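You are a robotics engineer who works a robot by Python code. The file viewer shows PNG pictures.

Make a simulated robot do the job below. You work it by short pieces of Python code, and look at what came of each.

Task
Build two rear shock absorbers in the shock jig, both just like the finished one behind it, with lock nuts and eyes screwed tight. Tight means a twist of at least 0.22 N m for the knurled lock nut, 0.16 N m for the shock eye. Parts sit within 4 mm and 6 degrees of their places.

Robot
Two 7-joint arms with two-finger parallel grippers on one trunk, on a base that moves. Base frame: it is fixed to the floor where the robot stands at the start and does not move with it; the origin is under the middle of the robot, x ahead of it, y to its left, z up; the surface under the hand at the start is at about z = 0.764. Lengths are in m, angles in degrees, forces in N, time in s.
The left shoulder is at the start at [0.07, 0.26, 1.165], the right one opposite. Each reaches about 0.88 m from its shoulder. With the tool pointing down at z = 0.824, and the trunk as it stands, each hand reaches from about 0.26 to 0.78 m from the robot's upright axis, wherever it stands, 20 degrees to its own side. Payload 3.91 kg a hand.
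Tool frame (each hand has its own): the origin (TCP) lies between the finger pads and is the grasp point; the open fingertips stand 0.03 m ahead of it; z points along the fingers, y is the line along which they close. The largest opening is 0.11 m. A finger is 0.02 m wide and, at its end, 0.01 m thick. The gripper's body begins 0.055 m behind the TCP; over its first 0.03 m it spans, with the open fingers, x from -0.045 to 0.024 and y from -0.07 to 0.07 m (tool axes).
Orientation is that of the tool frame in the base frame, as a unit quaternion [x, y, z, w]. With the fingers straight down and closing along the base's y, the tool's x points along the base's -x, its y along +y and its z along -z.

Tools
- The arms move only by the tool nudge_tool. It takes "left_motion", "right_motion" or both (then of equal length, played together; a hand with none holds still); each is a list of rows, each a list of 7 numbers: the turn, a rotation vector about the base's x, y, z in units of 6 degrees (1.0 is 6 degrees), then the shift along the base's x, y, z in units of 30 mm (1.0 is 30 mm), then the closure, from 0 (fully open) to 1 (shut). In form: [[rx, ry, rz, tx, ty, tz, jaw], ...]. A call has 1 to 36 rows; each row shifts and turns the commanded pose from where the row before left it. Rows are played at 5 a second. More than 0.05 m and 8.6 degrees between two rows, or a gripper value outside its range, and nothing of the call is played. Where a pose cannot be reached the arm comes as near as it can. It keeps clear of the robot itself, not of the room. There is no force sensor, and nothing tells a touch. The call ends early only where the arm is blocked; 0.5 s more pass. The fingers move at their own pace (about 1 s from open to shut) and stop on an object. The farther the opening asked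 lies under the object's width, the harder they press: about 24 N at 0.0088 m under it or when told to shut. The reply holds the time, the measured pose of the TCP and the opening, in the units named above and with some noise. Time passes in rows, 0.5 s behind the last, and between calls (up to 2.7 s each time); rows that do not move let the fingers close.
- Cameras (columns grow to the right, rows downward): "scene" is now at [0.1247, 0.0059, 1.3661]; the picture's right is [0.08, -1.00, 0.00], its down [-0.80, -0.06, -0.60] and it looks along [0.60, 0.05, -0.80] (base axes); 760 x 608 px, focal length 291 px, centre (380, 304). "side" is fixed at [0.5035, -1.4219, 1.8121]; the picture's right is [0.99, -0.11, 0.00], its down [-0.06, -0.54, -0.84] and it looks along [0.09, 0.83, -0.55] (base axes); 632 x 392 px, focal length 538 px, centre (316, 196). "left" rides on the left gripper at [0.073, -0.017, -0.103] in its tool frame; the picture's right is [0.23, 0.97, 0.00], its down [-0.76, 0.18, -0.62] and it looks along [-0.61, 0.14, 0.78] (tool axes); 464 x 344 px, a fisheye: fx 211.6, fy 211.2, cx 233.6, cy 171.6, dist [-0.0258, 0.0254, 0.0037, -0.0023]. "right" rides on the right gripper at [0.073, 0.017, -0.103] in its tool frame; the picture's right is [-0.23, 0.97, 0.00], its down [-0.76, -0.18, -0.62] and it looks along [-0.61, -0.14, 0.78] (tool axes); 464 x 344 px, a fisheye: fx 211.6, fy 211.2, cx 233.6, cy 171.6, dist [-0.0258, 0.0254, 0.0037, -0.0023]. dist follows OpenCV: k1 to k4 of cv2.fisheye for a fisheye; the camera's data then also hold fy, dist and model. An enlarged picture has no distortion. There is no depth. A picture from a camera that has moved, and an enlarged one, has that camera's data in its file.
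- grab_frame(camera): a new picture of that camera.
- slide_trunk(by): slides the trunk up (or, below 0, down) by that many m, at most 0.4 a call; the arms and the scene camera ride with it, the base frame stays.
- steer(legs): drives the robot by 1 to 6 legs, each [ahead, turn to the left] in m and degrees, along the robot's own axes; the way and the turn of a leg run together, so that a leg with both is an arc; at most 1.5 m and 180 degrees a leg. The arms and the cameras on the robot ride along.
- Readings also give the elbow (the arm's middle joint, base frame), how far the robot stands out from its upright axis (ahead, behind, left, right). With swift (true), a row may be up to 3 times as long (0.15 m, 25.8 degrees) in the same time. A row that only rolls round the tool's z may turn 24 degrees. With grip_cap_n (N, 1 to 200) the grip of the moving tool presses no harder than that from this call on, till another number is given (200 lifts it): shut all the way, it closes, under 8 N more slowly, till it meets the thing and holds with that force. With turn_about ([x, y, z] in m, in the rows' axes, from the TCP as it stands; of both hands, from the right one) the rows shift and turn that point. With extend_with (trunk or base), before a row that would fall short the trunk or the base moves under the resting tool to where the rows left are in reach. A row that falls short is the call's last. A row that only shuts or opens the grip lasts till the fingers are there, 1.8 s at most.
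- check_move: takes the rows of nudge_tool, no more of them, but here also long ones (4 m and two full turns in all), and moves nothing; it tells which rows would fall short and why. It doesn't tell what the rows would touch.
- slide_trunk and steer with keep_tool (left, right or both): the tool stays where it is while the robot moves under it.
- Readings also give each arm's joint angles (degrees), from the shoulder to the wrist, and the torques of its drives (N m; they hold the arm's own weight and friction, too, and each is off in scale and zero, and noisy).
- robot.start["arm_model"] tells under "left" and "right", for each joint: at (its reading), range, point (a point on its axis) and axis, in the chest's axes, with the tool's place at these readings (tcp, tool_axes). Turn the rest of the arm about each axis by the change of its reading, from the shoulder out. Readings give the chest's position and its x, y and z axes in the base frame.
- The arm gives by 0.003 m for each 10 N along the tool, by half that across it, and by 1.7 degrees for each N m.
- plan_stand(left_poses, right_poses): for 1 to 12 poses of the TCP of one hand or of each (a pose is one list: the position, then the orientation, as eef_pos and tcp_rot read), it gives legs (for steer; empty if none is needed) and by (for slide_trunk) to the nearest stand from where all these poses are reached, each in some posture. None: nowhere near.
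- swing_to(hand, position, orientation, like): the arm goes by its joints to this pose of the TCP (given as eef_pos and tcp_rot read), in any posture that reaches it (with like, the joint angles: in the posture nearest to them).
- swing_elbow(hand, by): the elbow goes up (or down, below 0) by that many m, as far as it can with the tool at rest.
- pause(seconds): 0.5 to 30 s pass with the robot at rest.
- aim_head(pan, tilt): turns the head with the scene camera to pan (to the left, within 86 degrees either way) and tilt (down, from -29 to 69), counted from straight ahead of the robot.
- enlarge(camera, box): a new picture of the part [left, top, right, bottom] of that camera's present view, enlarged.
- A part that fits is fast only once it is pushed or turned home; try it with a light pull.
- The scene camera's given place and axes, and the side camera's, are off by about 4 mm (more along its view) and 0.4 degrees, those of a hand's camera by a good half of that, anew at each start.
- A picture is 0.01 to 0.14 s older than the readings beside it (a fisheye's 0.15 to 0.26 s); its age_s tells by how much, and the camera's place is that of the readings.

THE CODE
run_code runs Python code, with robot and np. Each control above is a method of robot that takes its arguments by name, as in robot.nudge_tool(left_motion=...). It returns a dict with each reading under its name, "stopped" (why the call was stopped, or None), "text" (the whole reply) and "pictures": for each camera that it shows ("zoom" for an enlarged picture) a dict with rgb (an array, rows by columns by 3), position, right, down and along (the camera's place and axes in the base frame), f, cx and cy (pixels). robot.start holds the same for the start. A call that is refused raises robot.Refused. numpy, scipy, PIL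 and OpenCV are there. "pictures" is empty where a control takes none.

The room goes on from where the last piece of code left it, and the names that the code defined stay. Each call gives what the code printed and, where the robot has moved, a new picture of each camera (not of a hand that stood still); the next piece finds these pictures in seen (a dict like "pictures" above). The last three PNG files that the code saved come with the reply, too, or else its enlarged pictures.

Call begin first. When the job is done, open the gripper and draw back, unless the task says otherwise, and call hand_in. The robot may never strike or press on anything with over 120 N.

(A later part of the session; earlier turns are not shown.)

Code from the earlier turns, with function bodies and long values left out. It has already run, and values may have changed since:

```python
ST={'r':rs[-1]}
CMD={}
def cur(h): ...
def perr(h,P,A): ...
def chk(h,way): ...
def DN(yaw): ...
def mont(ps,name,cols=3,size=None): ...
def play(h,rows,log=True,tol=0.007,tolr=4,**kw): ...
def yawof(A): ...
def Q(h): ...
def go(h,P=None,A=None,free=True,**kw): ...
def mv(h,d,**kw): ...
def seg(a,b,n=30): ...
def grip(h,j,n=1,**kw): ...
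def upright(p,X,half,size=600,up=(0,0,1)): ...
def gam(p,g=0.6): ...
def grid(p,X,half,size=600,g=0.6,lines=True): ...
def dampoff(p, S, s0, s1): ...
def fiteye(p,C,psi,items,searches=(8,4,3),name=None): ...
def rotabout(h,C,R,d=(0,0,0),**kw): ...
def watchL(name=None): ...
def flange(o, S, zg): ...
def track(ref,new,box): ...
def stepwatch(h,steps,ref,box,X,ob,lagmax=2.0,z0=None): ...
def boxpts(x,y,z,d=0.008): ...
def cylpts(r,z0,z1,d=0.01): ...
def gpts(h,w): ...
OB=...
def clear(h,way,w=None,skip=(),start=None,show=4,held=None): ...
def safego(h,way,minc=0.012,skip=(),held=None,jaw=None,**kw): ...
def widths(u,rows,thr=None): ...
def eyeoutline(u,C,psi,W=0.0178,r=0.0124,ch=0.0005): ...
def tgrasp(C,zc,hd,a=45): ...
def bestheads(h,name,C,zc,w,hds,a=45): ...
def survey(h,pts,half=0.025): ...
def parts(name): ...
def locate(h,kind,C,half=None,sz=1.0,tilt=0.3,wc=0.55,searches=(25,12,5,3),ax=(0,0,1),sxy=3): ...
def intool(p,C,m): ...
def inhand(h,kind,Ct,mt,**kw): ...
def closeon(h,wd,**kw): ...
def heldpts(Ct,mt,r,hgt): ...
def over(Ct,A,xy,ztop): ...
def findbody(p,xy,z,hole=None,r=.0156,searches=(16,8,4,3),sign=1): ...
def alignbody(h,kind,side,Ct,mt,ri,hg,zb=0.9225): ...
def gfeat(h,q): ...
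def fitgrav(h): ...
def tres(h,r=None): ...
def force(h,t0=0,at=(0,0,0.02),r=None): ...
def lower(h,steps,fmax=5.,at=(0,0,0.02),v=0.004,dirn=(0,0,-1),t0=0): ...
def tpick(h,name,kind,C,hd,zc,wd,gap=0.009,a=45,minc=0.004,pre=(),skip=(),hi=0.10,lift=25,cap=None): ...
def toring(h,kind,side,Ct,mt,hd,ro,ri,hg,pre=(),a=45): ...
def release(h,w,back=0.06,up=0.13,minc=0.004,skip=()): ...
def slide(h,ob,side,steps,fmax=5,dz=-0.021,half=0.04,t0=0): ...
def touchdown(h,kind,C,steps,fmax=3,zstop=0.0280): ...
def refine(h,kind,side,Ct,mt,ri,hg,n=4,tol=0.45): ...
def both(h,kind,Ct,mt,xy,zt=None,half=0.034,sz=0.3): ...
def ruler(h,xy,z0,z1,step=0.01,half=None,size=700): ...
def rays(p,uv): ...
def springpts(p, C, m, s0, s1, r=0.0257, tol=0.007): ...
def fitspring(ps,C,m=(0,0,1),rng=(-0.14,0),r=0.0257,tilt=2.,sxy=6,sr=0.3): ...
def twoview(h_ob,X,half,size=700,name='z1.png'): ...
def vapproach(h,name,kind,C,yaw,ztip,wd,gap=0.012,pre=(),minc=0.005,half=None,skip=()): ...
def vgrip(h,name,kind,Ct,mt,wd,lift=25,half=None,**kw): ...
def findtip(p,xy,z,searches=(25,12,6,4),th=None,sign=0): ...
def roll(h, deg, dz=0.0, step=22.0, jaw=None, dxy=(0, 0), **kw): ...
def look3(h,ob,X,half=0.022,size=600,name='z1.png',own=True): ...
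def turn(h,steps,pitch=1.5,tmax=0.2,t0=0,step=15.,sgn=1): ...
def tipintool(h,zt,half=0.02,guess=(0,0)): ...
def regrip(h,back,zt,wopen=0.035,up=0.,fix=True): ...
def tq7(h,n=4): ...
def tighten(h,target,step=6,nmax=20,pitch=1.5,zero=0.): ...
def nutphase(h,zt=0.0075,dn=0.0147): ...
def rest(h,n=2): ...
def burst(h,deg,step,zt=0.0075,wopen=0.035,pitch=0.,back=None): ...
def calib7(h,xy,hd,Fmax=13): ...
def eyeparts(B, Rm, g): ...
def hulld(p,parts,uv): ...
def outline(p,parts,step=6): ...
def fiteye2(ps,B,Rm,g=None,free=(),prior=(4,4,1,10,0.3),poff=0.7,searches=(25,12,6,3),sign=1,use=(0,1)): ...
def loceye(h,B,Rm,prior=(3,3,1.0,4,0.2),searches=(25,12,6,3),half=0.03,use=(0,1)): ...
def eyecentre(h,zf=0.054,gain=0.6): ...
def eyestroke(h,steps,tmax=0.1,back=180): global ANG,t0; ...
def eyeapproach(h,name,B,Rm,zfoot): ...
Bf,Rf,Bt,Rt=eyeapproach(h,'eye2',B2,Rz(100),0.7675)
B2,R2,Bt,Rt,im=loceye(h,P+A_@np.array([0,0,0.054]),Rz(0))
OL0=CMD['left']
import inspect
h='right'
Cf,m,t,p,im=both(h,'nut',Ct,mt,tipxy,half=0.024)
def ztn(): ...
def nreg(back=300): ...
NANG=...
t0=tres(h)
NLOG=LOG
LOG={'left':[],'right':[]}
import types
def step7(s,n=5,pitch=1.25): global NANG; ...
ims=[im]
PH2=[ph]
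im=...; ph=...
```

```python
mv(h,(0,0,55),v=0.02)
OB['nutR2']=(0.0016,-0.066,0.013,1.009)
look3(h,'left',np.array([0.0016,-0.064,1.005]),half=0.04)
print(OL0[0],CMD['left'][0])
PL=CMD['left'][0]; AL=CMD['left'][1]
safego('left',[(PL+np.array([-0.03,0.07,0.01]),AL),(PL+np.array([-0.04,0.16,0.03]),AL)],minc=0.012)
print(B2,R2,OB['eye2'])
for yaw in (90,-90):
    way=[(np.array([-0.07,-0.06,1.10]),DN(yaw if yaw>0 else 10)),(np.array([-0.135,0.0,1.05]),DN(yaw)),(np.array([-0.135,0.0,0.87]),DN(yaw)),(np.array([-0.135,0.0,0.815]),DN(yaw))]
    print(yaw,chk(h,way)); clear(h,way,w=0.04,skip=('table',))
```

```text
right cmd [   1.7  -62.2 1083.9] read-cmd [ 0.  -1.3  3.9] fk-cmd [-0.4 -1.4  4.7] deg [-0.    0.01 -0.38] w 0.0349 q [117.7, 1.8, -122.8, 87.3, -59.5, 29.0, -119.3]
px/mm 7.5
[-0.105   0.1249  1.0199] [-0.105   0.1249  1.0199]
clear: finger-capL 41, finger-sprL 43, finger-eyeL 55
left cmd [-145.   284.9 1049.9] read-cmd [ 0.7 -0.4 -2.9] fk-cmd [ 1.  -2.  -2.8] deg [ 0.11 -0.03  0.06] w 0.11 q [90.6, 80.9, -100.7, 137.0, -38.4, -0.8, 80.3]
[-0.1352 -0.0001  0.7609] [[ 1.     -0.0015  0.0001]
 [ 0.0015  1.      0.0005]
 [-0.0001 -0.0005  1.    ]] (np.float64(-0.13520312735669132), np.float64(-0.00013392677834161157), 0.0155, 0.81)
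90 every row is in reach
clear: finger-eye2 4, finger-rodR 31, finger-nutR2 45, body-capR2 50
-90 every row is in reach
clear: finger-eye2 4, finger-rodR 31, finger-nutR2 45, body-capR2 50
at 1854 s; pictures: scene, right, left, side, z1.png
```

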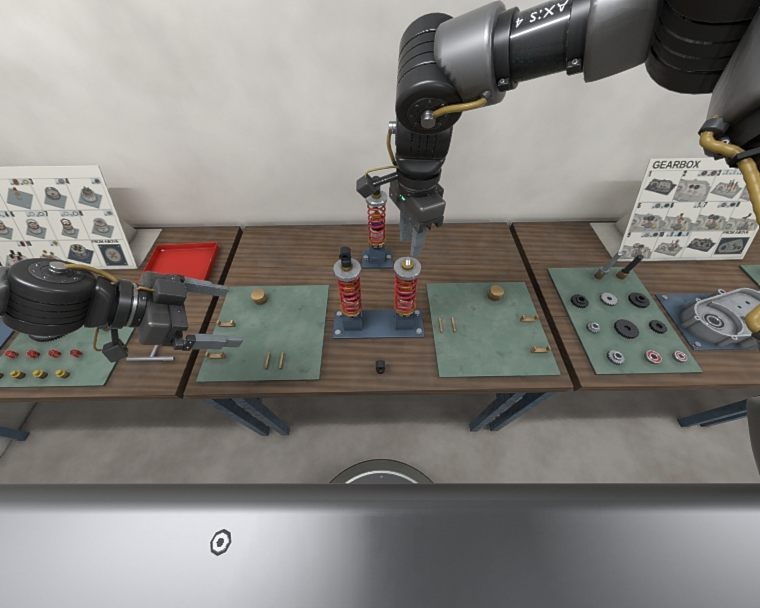

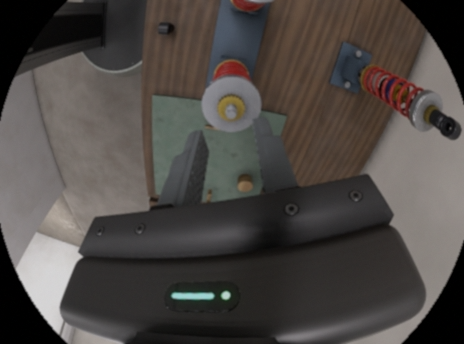

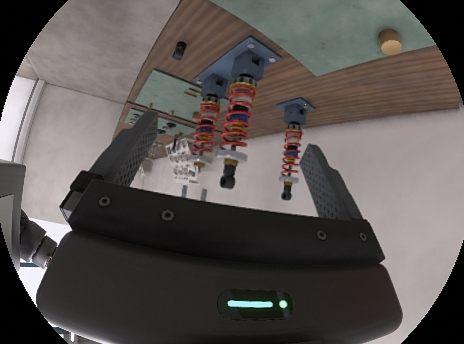

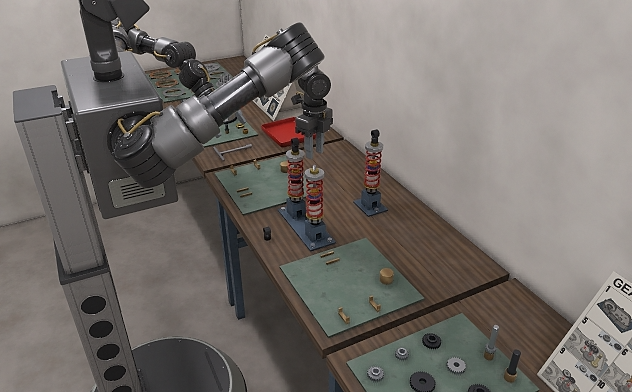

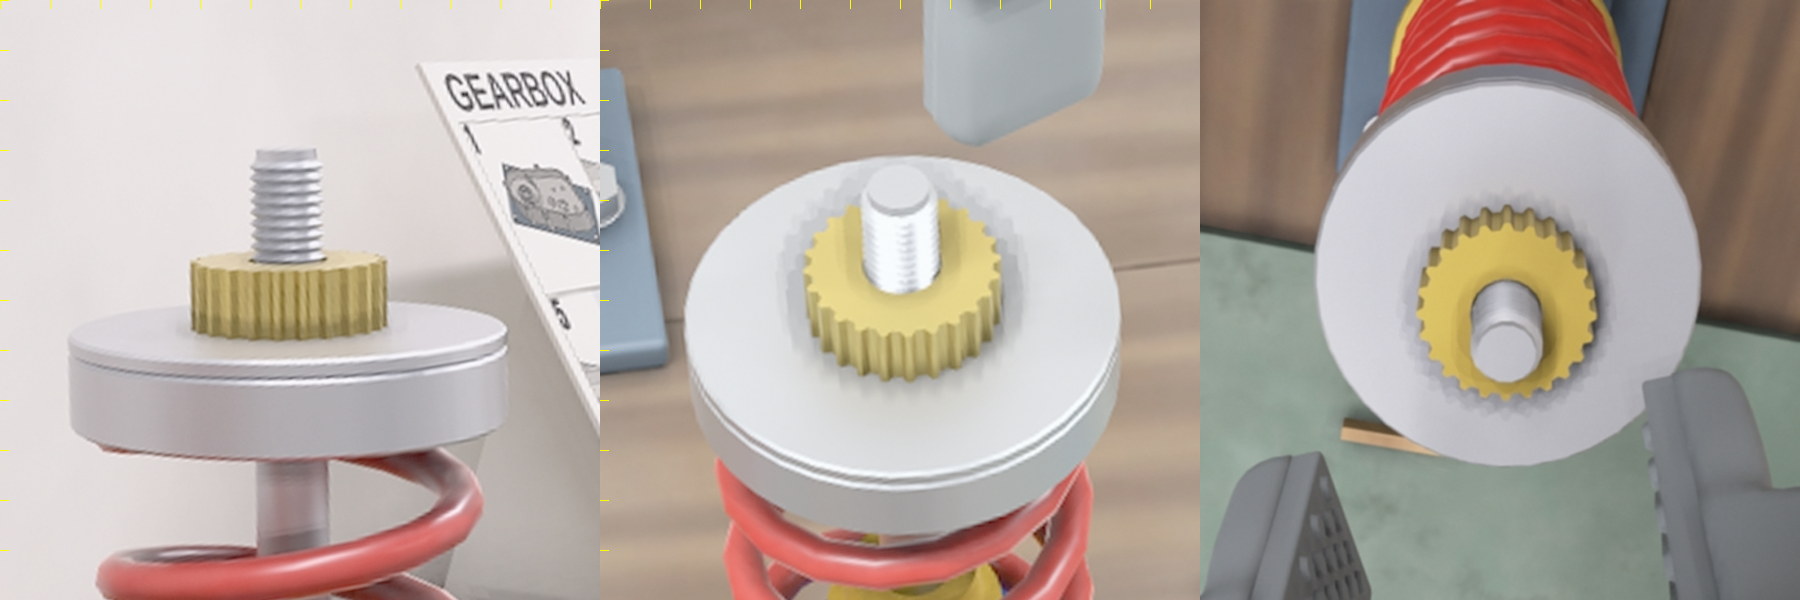

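```python
way=[(np.array([-0.07,-0.06,1.10]),DN(90)),(np.array([-0.135,0.0,1.05]),DN(90)),(np.array([-0.135,0.0,0.87]),DN(90))]
safego(h,way,minc=0.012,skip=('table',))
grip(h,1-0.04/0.11); rest(h,1)
Bf,Rf,Bt,Rt=eyeapproach(h,'eye2',B2,R2,0.761)
print(Bf*1000,Bt*1000,np.round(Rt,3),yawof(CMD[h][1]))
```

```text
clear: finger-rodR 30, finger-eye2 30, finger-nutR2 45
right cmd [-135.    0.  870.] read-cmd [ 0.2 -1.1  4.2] fk-cmd [-0.2 -1.   4. ] deg [ 0.25  0.04 -0.38] w 0.0349 q [93.4, -7.2, -124.6, 100.0, -54.7, -2.5, -75.3]
right width 0.0399
eye foot [-134.25    0.3   759.52] heading -0.71 tilt [0.07 0.06] {} inl 0.98 104
   in tool [  0.32   0.54 112.54] twist -0.35
clear: finger-eye2 4, finger-table 42, body-capR2 50
NOT MOVED every row is in reach
Traceback (most recent call last):
  File "code257", line 4, in <module>
    Bf,Rf,Bt,Rt=eyeapproach(h,'eye2',B2,R2,0.761)
                ~~~~~~~~~~~^^^^^^^^^^^^^^^^^^^^^^
  File "code193", line 6, in eyeapproach
    safego(h,[(P+[0,0,dz+0.028],A)],v=0.015,minc=0.004); rest(h,1)
    ~~~~~~^^^^^^^^^^^^^^^^^^^^^^^^^^^^^^^^^^^^^^^^^^^^^
  File "code55", line 10, in safego
    if 'every' not in t or c<minc: print('NOT MOVED',t); raise Short()
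                                                         ^^^^^^^^^^^^^
Short
at 1859 s; pictures: scene, right, side, 3710_zoom.png
```

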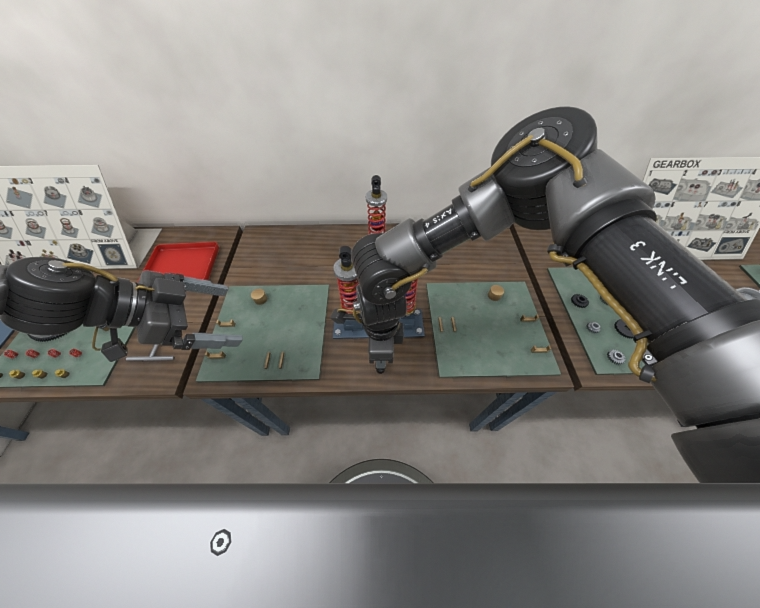

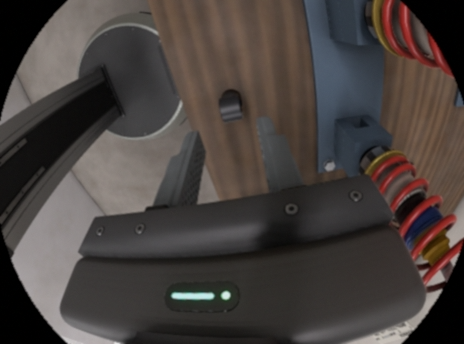

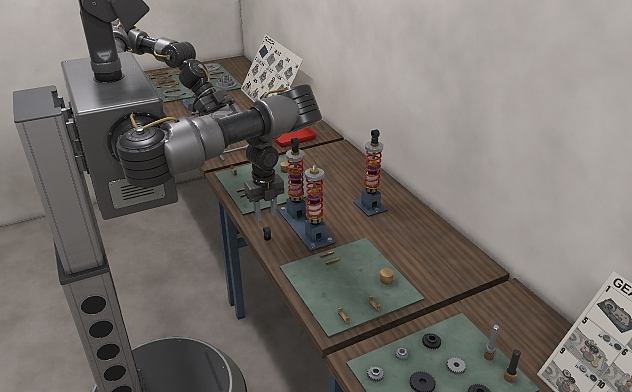

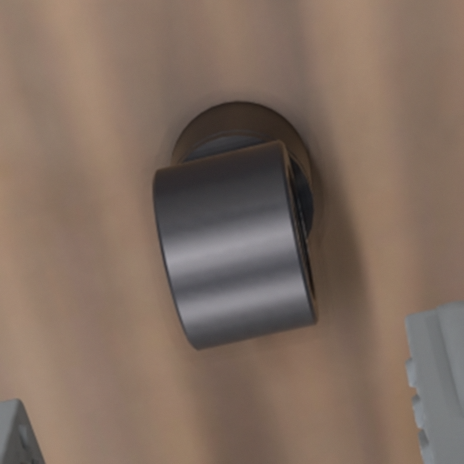

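```python
grip(h,1-0.045/0.11); rest(h,1)
Bf,Rf,Bt,Rt=eyeapproach(h,'eye2',B2,R2,0.761)
print(Bf*1000,Bt*1000,np.round(Rt,3),yawof(CMD[h][1]))
```

```text
right width 0.0448
eye foot [-134.31   -0.02  759.58] heading -0.67 tilt [0.06 0.08] {} inl 0.97 106
   in tool [  0.08   0.48 112.43] twist -0.31
clear: finger-eye2 6, finger-table 42, body-capR2 50
right cmd [-134.5    0.3  839.9] read-cmd [0.7 0.6 2.8] fk-cmd [1.1 0.5 3.4] deg [ 0.09  0.06 -0.13] w 0.0448 q [88.4, -7.1, -124.3, 95.7, -56.1, -4.8, -78.4]
eye foot [-135.24   -0.58  758.73] heading -0.89 tilt [0.04 0.1 ] {} inl 0.96 111
   in tool [-1.26 -1.06 82.53] twist -0.05
clear: finger-table 14, body-capR2 50, body-capL 53
right cmd [-135.2   -0.6  811.5] read-cmd [0.8 0.1 3. ] fk-cmd [0.6 0.1 3.5] deg [ 0.09  0.06 -0.13] w 0.0448 q [83.4, -6.4, -123.4, 92.1, -57.5, -7.7, -81.9]
eye foot [-134.23   -0.55  758.84] heading -0.86 tilt [-0.01  0.08] {} inl 0.94 113
   in tool [-0.12  0.6  54.15] twist -0.06
eye foot [-134.37   -0.82  758.79] heading -0.84 tilt [-0.04  0.06] {} inl 0.91 114
   in tool [-0.42  0.32 54.2 ] twist -0.04
[-134.3738   -0.8241  758.7928] [-0.4247  0.3171 54.1971] [[-0.001  1.     0.003]
 [ 1.     0.001 -0.001]
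 [-0.001  0.003 -1.   ]] 89.32035420417364
at 1865 s; pictures: scene, right, side, z1.png
```

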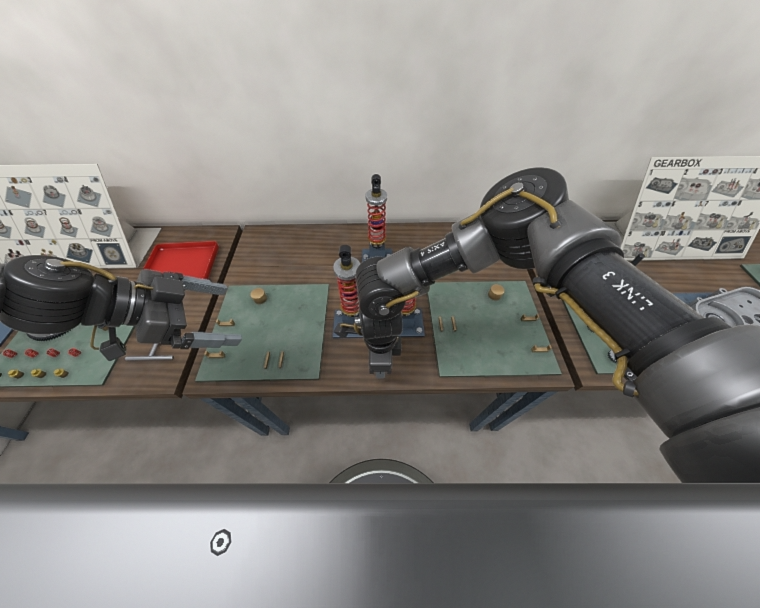

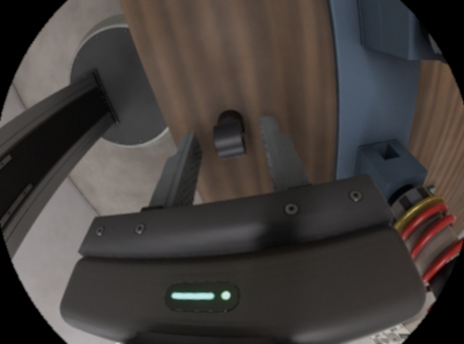

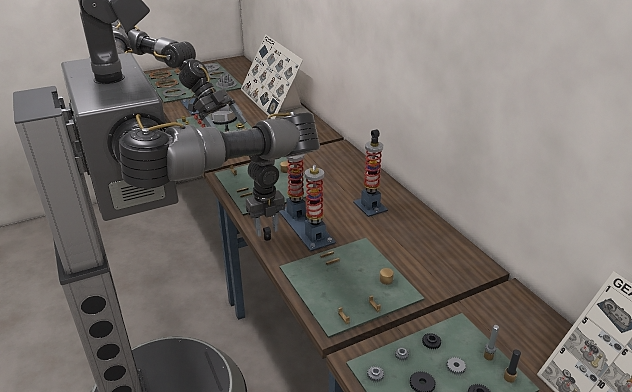

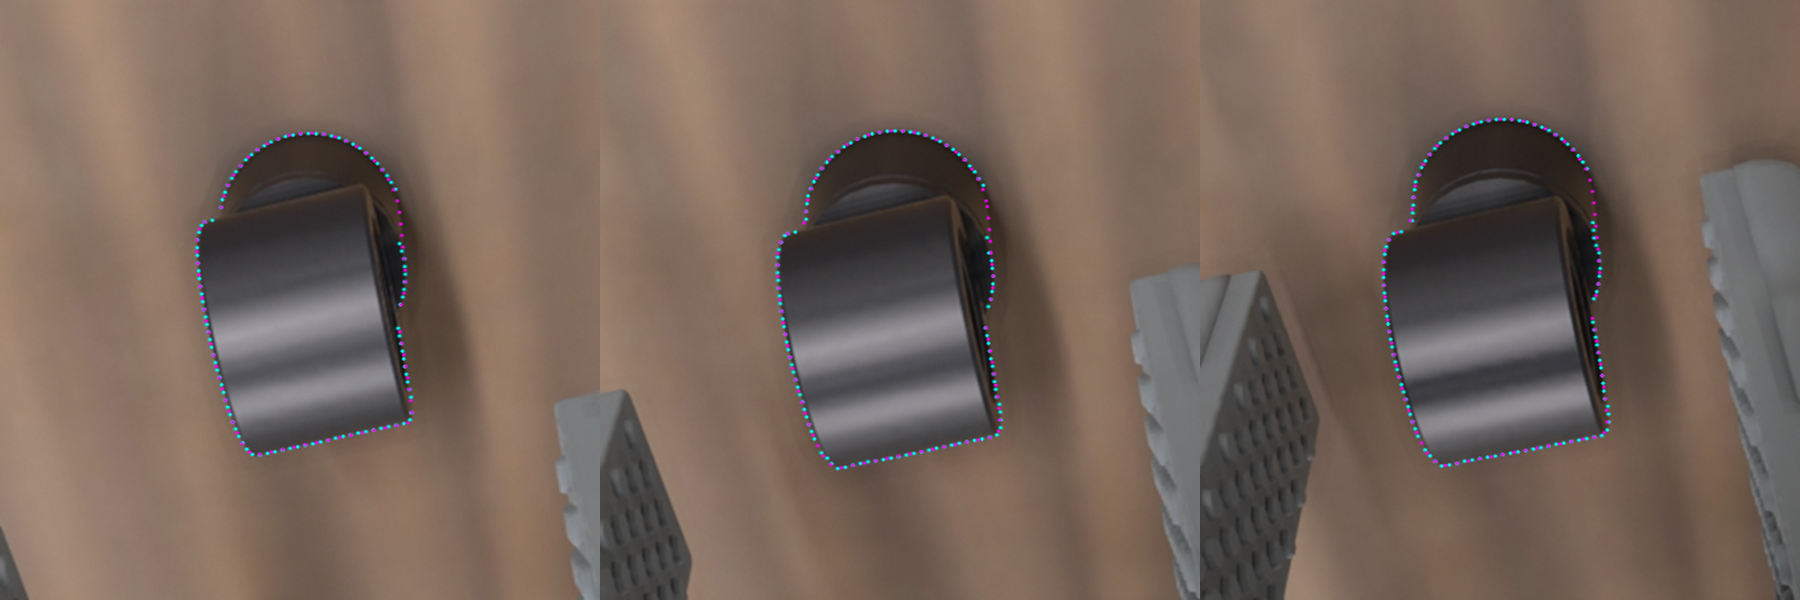

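```python
closeon(h,0.018)
mv(h,(0,0,25),v=0.01); rest(h,1)
Bf,Rf,Bt,Rt,im=loceye(h,Bf+[0,0,0.025],Rf,searches=(20,10,5,3))
mont([im],'z2.png',cols=1)
OB.pop('eye2')
H=cylpts(0.0125,0.010,0.0543,0.004)
A=DN(91.5)
tipxy=np.array([0.002,-0.0630])
Ph=np.r_[tipxy-(A@Bt)[:2],1.087]
way=[(np.array([-0.135,0.0,1.05]),DN(90)),(np.array([-0.07,-0.04,1.11]),A),(Ph+[0,0,0.02],A),(Ph,A)]
safego(h,way,minc=0.005,held=H,skip=('table',))
safego('left',[(OL0[0]+np.array([-0.03,0.07,0.01]),OL0[1]),(OL0[0],OL0[1])],minc=0.012)
rest(h,1)
look3(h,'left',np.array([tipxy[0],tipxy[1],1.026]),half=0.022)
```

```text
right width 0.023
right width 0.0179
right cmd [-134.7   -0.6  836.8] read-cmd [-1.1  0.7  2.8] fk-cmd [-0.9  1.8  4. ] deg [-0.07  0.09 -0.12] w 0.0179 q [86.2, -6.0, -121.3, 95.3, -59.5, -6.4, -79.6]
eye foot [-135.17   -1.15  783.28] heading -0.58 tilt [-0.02  0.14] {} inl 0.90 82
   in tool [-0.86  0.13 54.7 ] twist 0.29
clear: held-rodR 7, held-nutR2 24, finger-rodR 31
right cmd [   1.8  -62.1 1087. ] read-cmd [-1.9  0.4  3.3] fk-cmd [-1.6  0.1  3.4] deg [ 0.04 -0.25 -0.07] w 0.0179 q [114.3, 3.6, -115.3, 85.9, -68.0, 25.6, -100.4]
clear: finger-capL 41, finger-sprL 43, finger-eyeL 55
left cmd [-105.   124.9 1019.9] read-cmd [-0.  -0.4 -1.9] fk-cmd [ 0.1 -0.7 -2.8] deg [0.18 0.05 0.05] w 0.11 q [86.9, 49.3, -103.8, 133.9, -33.7, -24.3, 96.4]
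px/mm 13.636363636363638
at 1876 s; pictures: scene, right, left, side, z2.png, z1.png
```

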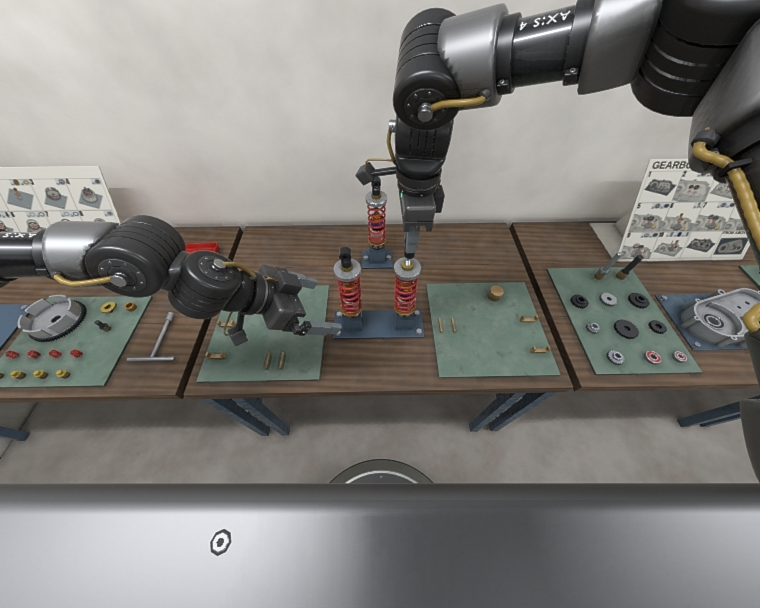

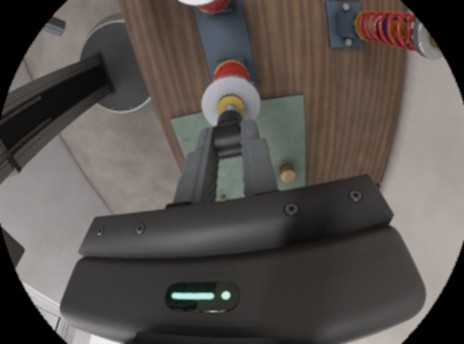

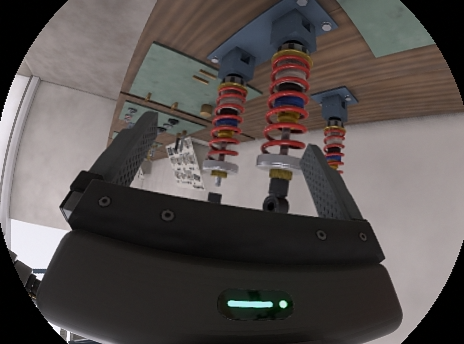

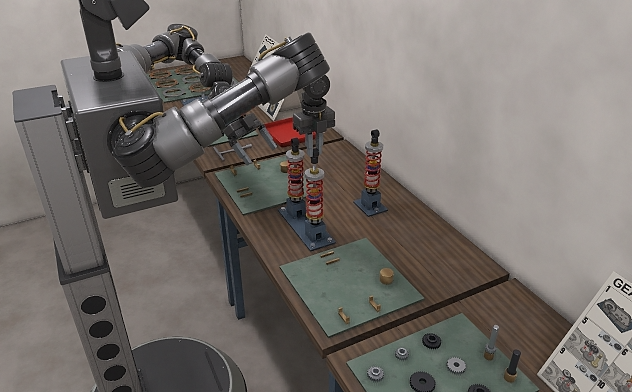

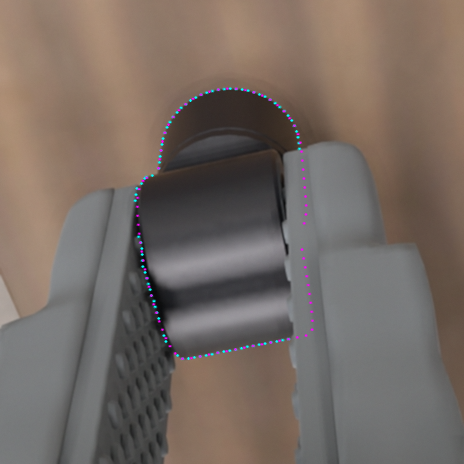

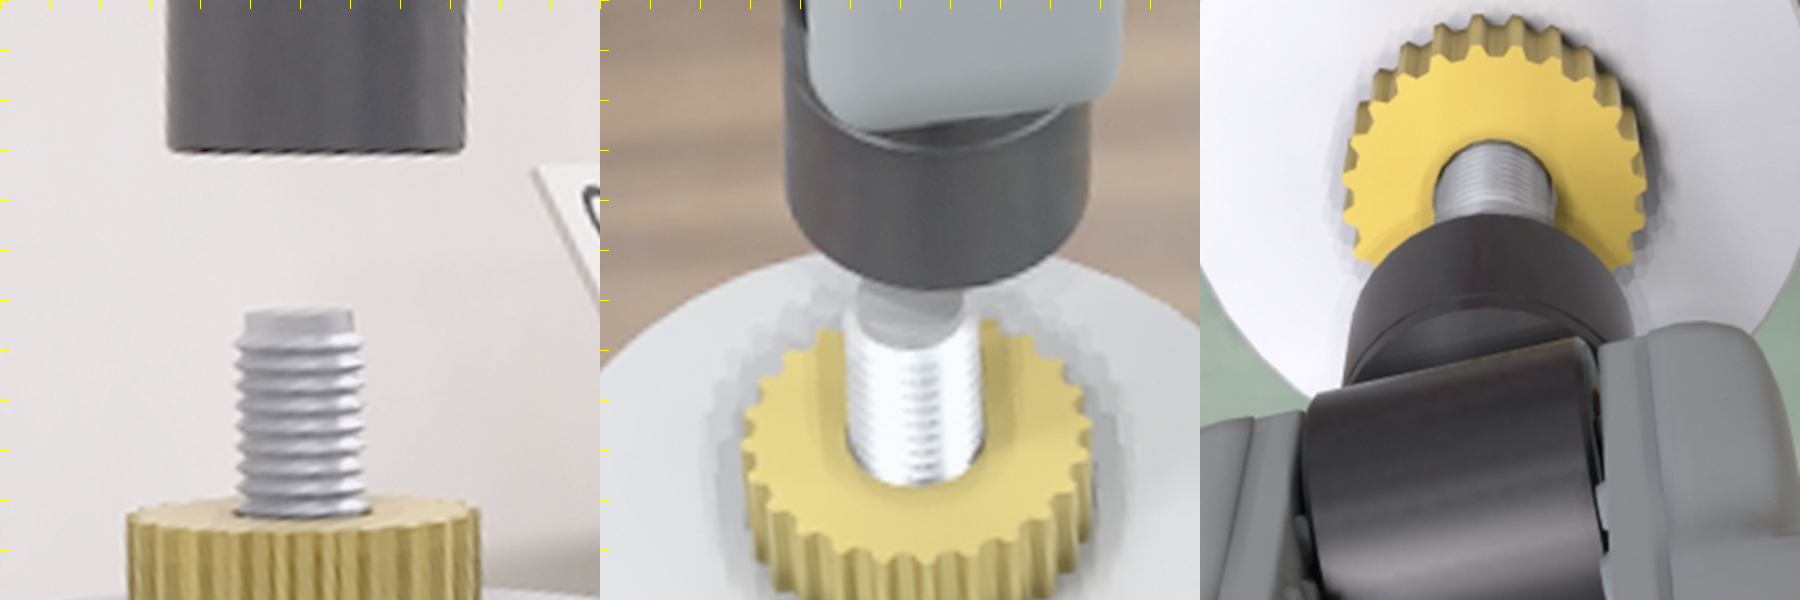

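```python
mv(h,(0.3,1.5,0)); mv(h,(0,0,-9),v=0.004); rest(h,1)
look3(h,'left',np.array([tipxy[0],tipxy[1],1.024]),half=0.022)
```

```text
right cmd [   2.   -60.6 1087.2] read-cmd [ 1.  -0.3  3.8] fk-cmd [-0.2  0.1  2.8] deg [ 0.04 -0.24 -0.07] w 0.0179 q [113.9, 3.3, -115.5, 85.5, -67.7, 25.3, -100.5]
right cmd [   2.   -60.6 1078.2] read-cmd [0.4 1.  1.9] fk-cmd [-0.   0.7  2.2] deg [ 0.04 -0.24 -0.07] w 0.0179 q [112.9, 3.1, -115.8, 85.4, -67.3, 24.4, -100.3]
px/mm 13.636363636363638
at 1878 s; pictures: scene, right, side, z1.png
```

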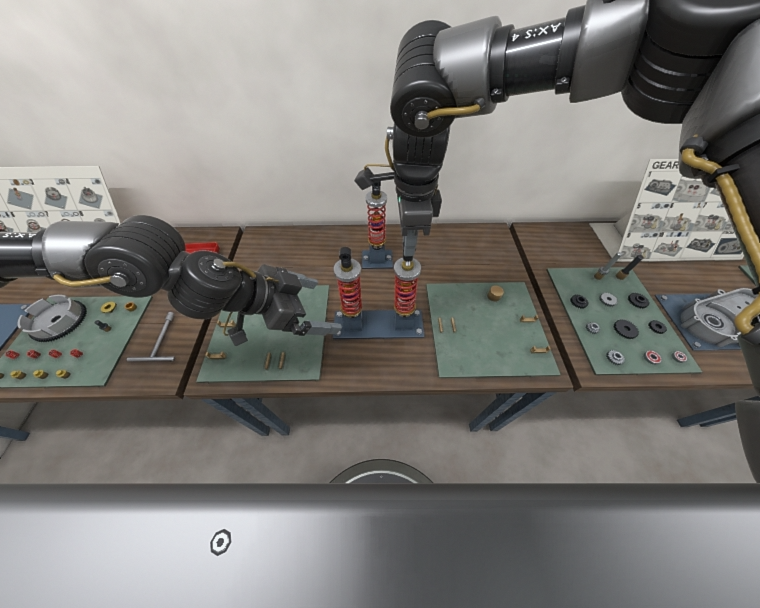

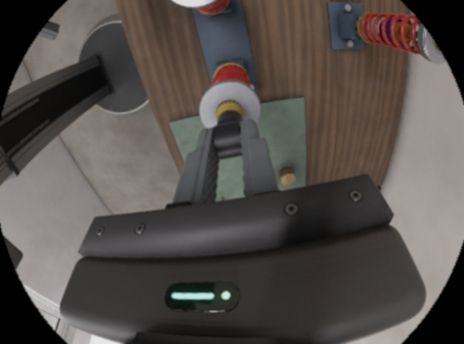

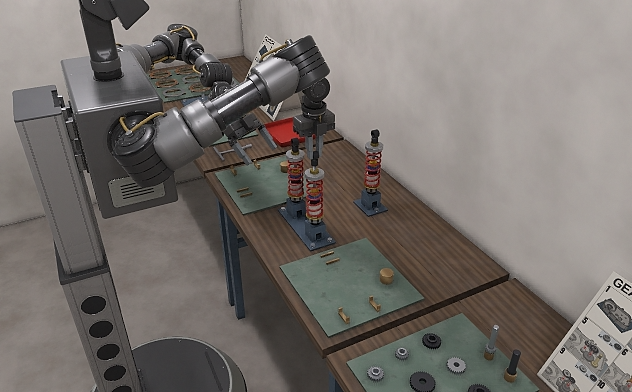

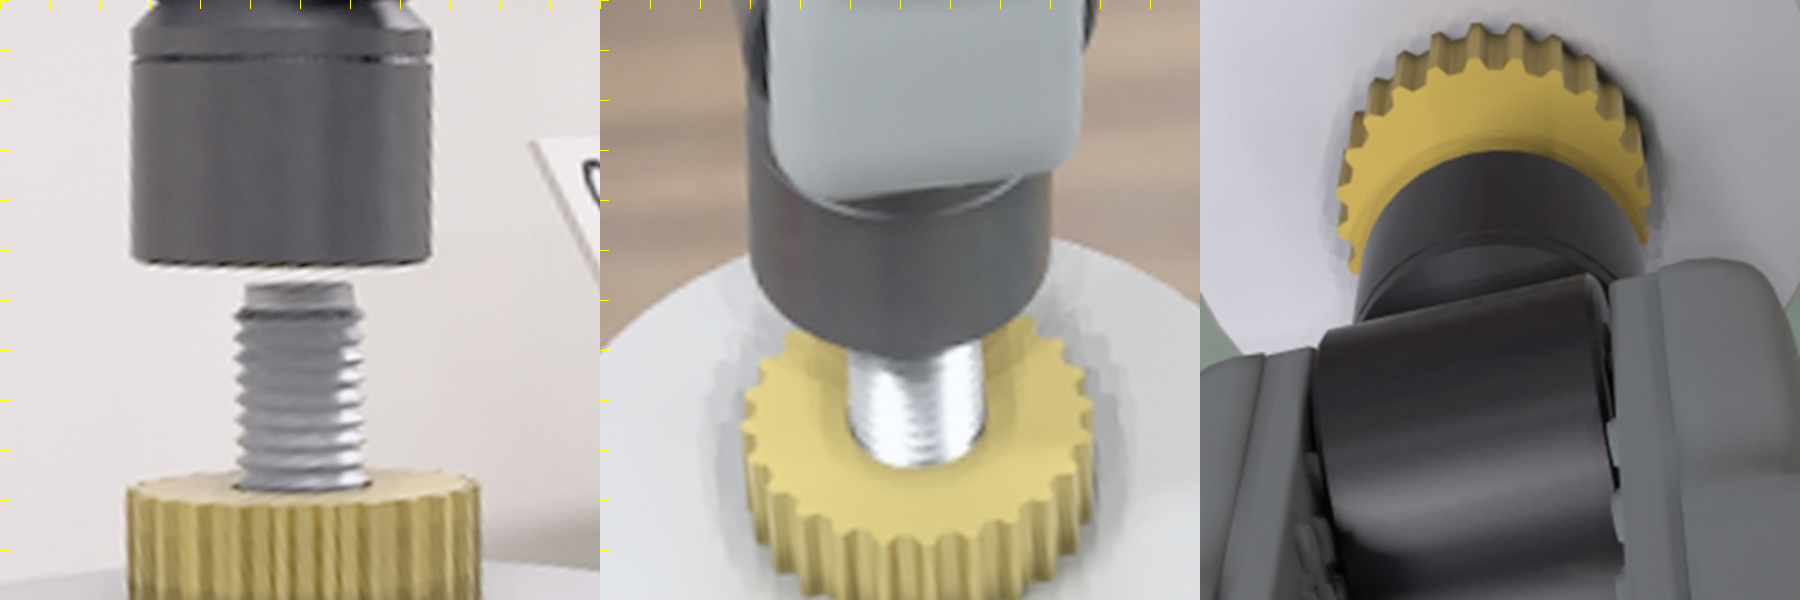

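```python
mv(h,(-0.75,-0.55,0)); rest(h,1)
look3(h,'left',np.array([tipxy[0],tipxy[1],1.024]),half=0.022)
```

```text
right cmd [   1.3  -61.2 1078.2] read-cmd [-0.3  2.   3.1] fk-cmd [-0.5  0.6  2.7] deg [ 0.04 -0.24 -0.07] w 0.0179 q [113.0, 3.3, -115.7, 85.9, -67.3, 24.2, -100.0]
px/mm 13.636363636363638
at 1879 s; pictures: scene, side, z1.png
```

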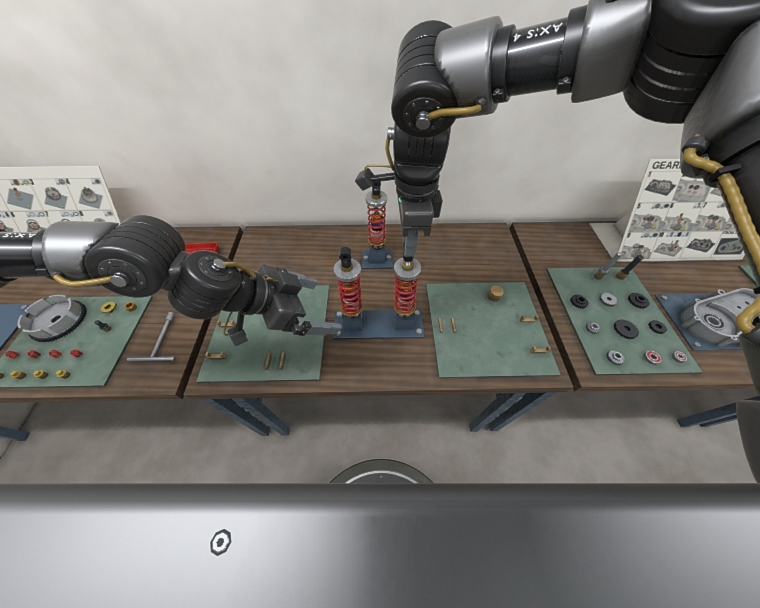

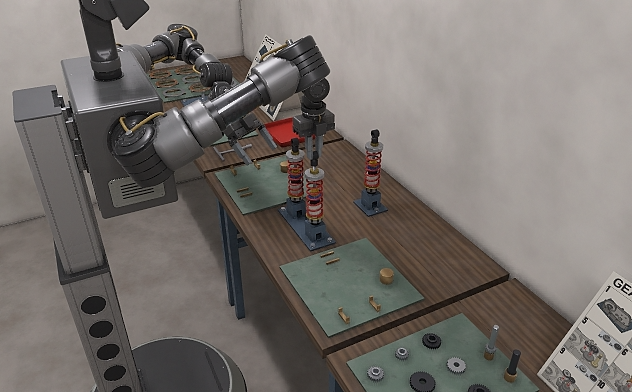

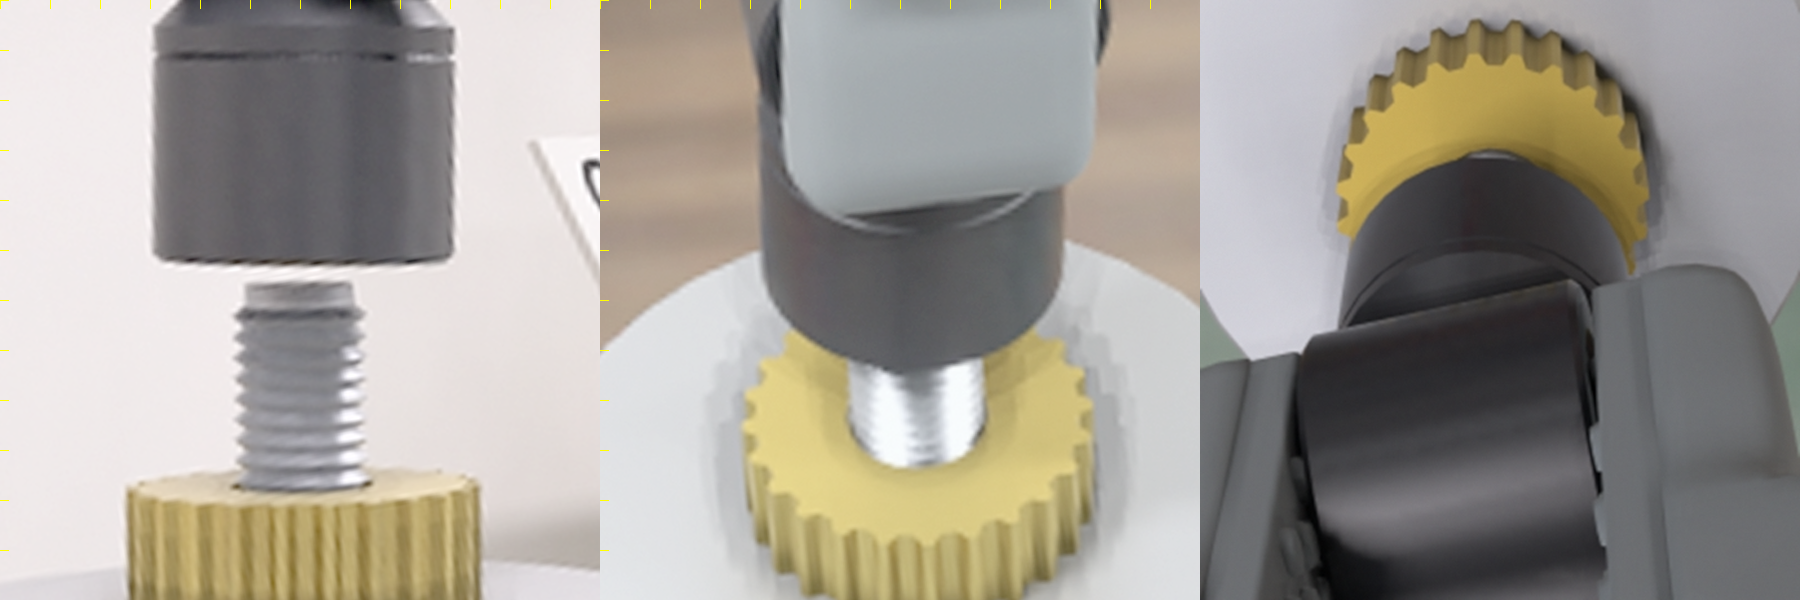

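```python
t0=tres(h)
lower(h,[1.2,1,1,1,1.5,1.5,1,1,0.7,0.7,0.7,0.7,0.7,0.7],fmax=3.5,t0=t0,v=0.003)
look3(h,'left',np.array([tipxy[0],tipxy[1],1.016]),half=0.022)
print(CMD[h][0],yawof(CMD[h][1]),yawof(cur(h)[1]))
```

```text
z 1077.0 F [ 0.8  0.2 -3.3] dz_fk 2.3
z 1076.0 F [ 0.  -0.6  0.1] dz_fk 2.3
z 1075.0 F [ 0.3 -0.6 -1. ] dz_fk 3.0
z 1074.0 F [ 0.4 -0.1 -1.1] dz_fk 3.3
z 1072.5 F [ 0.  -0.7 -1.2] dz_fk 2.7
z 1071.0 F [-0.2 -0.3 -0.3] dz_fk 3.2
z 1070.0 F [-0.1 -0.5 -0.4] dz_fk 3.2
z 1069.0 F [-0.2 -0.6 -0.1] dz_fk 2.4
z 1068.3 F [ 0.3 -0.5 -0.7] dz_fk 2.0
z 1067.6 F [-0.3 -0.5  0.8] dz_fk 3.1
z 1066.9 F [-0.5 -0.2  0.1] dz_fk 3.7
z 1066.2 F [ 0.2 -0.5  2.8] dz_fk 4.3
z 1065.5 F [ 0.5 -0.6  2.7] dz_fk 4.9
SHORT right None (array([-1.2011,  1.0519,  7.1643]), array([-0.1238, -0.2078, -0.0658]))
time_s: 1886.6
left_eef_pos: [0.477, 0.0724, 1.0183]
left_tcp_rot: [0.33, 0.863, -0.135, 0.358]
left_grip_width: 0.11
left_joint angles: [86.9, 49.3, -103.8, 133.9, -33.6, -24.3, 96.3]
left_joint torques: [16.79, 1.26, 9.21, -0.58, 1.61, -0.08, -0.17]
left_elbow: [0.2427, 0.4116, 1.2537]
right_eef_pos: [0.6416, -0.0621, 1.072]
right_tcp_rot: [0.556, 0.831, 0.001, 0.002]
right_grip_width: 0.0179
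right_joint angles: [111.9, 3.2, -116.1, 85.8, -66.8, 23.3, -100.0]
right_joint torques: [25.73, 1.97, 7.64, -1.39, 0.21, -0.19, -0.18]
right_elbow: [0.5929, -0.2914, 1.4023]
right joints allow a turn about the tool's z of: [270.0, -90.0]
trunk travel left (down, up): [-0.782, 0.158]
robot x, y, heading: [0.1017, -0.1971, 20.0]
stands out: [0.608, 0.284, 0.6, 0.331]
chest position: [0.1054, -0.1999, 1.2739]
chest axes: [[0.9394, 0.3427, 0.0003], [-0.3427, 0.9394, -0.0002], [-0.0004, 0.0001, 1.0]]
head pan, tilt: [0.1, 55.0]
Traceback (most recent call last):
  File "code35", line 12, in mv
    def mv(h,d,**kw): return go(h,CMD[h][0]+np.array(d)/1000.,free=False,**kw)
                             ~~^^^^^^^^^^^^^^^^^^^^^^^^^^^^^^^^^^^^^^^^^^^^^^^
  File "code35", line 9, in go
    r=_go(h,P,A,**kw)
  File "code13", line 31, in go
    r=play(h,rows,**kw)
  File "code21", line 15, in play
    print('SHORT',h,r['stopped'],e); print(r['text']); resync(h); raise Short()
                                                                  ^^^^^^^^^^^^^
Short
at 1887 s; pictures: scene, right, side
```

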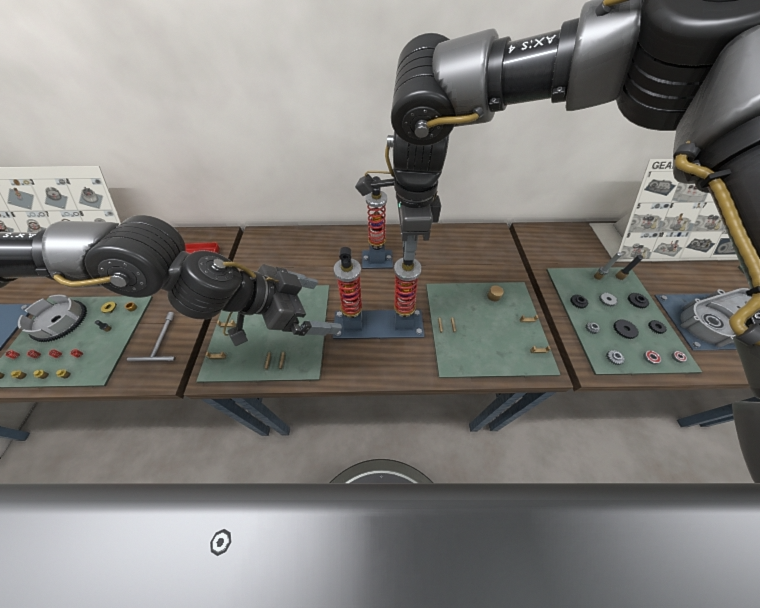

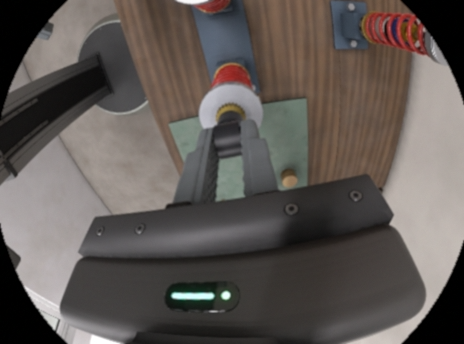

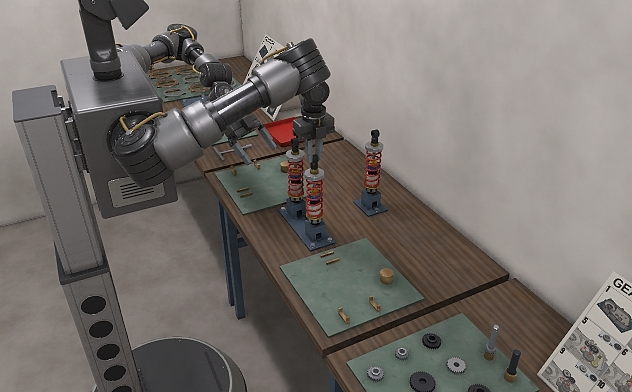

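```python
CMD[h]=(np.array([0.0010,-0.0605,1.0675]),DN(91.5))
rest(h,1)
print(force(h,t0).round(1),perr(h,*CMD[h]))
look3(h,'left',np.array([tipxy[0],tipxy[1],1.016]),half=0.022)
```

```text
[ 0.3 -0.9  4.7] (array([-0.8457,  0.3496,  4.5   ]), array([-0.0274, -0.1597, -0.0709]))
px/mm 13.636363636363638
at 1887 s; pictures: scene, side, z1.png
```

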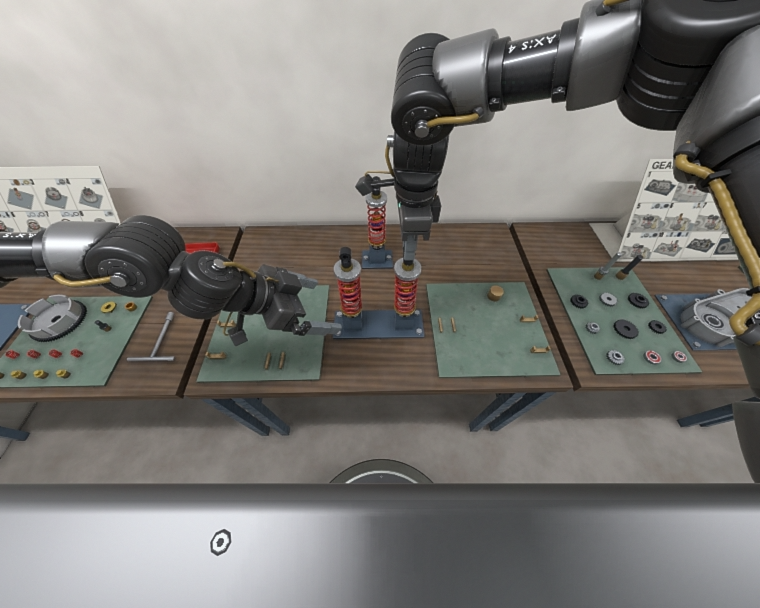

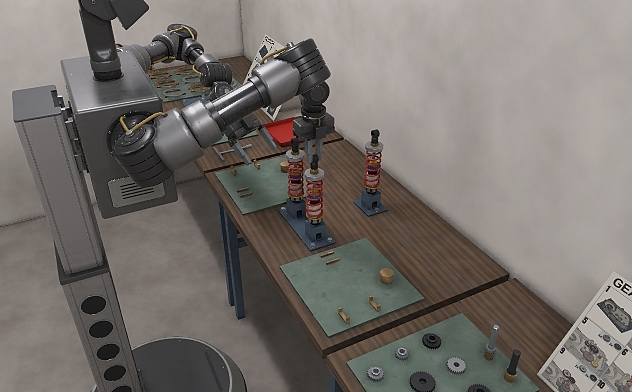

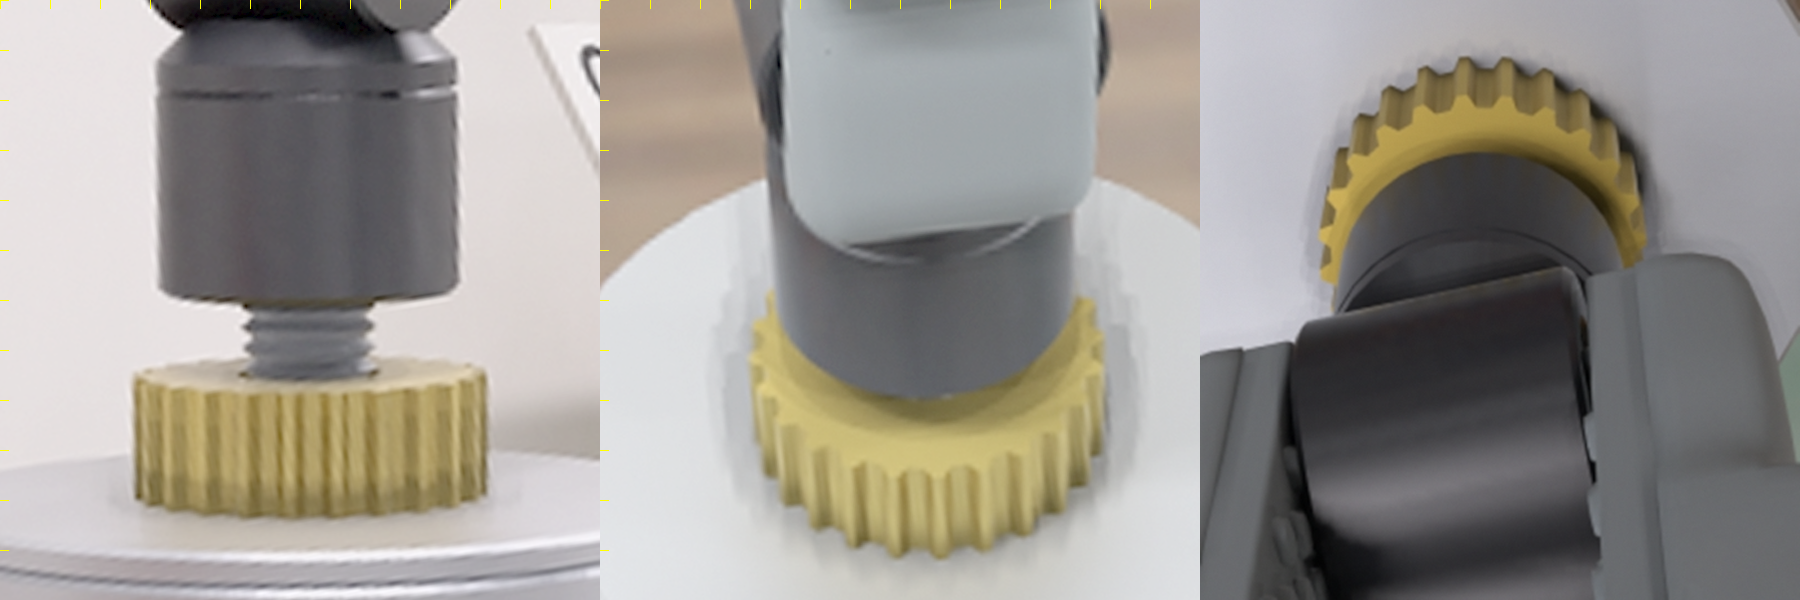

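```python
mv(h,(0,0,1.3),v=0.002,tol=0.02); rest(h,1)
CMD[h]=(CMD[h][0]+np.array([0,0,0.0015]),CMD[h][1])
print(force(h,t0).round(1),perr(h,*CMD[h]))
ANG=0; t0[6]=0
for s in (30,60,90):
    hit=turn(h,[s],t0=t0,tmax=0.14,step=15,pitch=1.25); ANG+=s
    if hit: break
rest(h,1)
look3(h,'left',np.array([tipxy[0],tipxy[1],1.016]),half=0.022)
print(ANG,hit)
```

```text
right cmd [   1.   -60.5 1068.8] read-cmd [-0.8  0.3  3.2] fk-cmd [-0.5 -0.   2. ] deg [-0.03 -0.16 -0.07] w 0.0179 q [111.9, 3.2, -116.0, 85.8, -66.9, 23.3, -99.9]
[ 0.2 -0.9  2.7] (array([-0.9391,  0.3854,  1.7   ]), array([-0.0274, -0.1597, -0.0709]))
j7 -71.9 z 1070.2 tq 0.048 raw -0.100 F [ 2.4 -0.6  4.8] err [ 1.1 -0.2 -0.4] [-0.2  -0.44 -0.04] w 0.0179
j7 -10.4 z 1070.0 tq 0.059 raw -0.090 F [ 1.8 -2.9  5.2] err [-1.6  0.1  1.1] [-0.83 -0.79 -0.6 ] w 0.0180
j7 78.8 z 1069.7 tq 0.026 raw -0.120 F [ 2.  -1.3  6.4] err [0.4 0.4 0.6] [-0.25 -0.04 -0.33] w 0.0183
px/mm 13.636363636363638
180 False
at 1892 s; pictures: scene, right, side, z1.png
```

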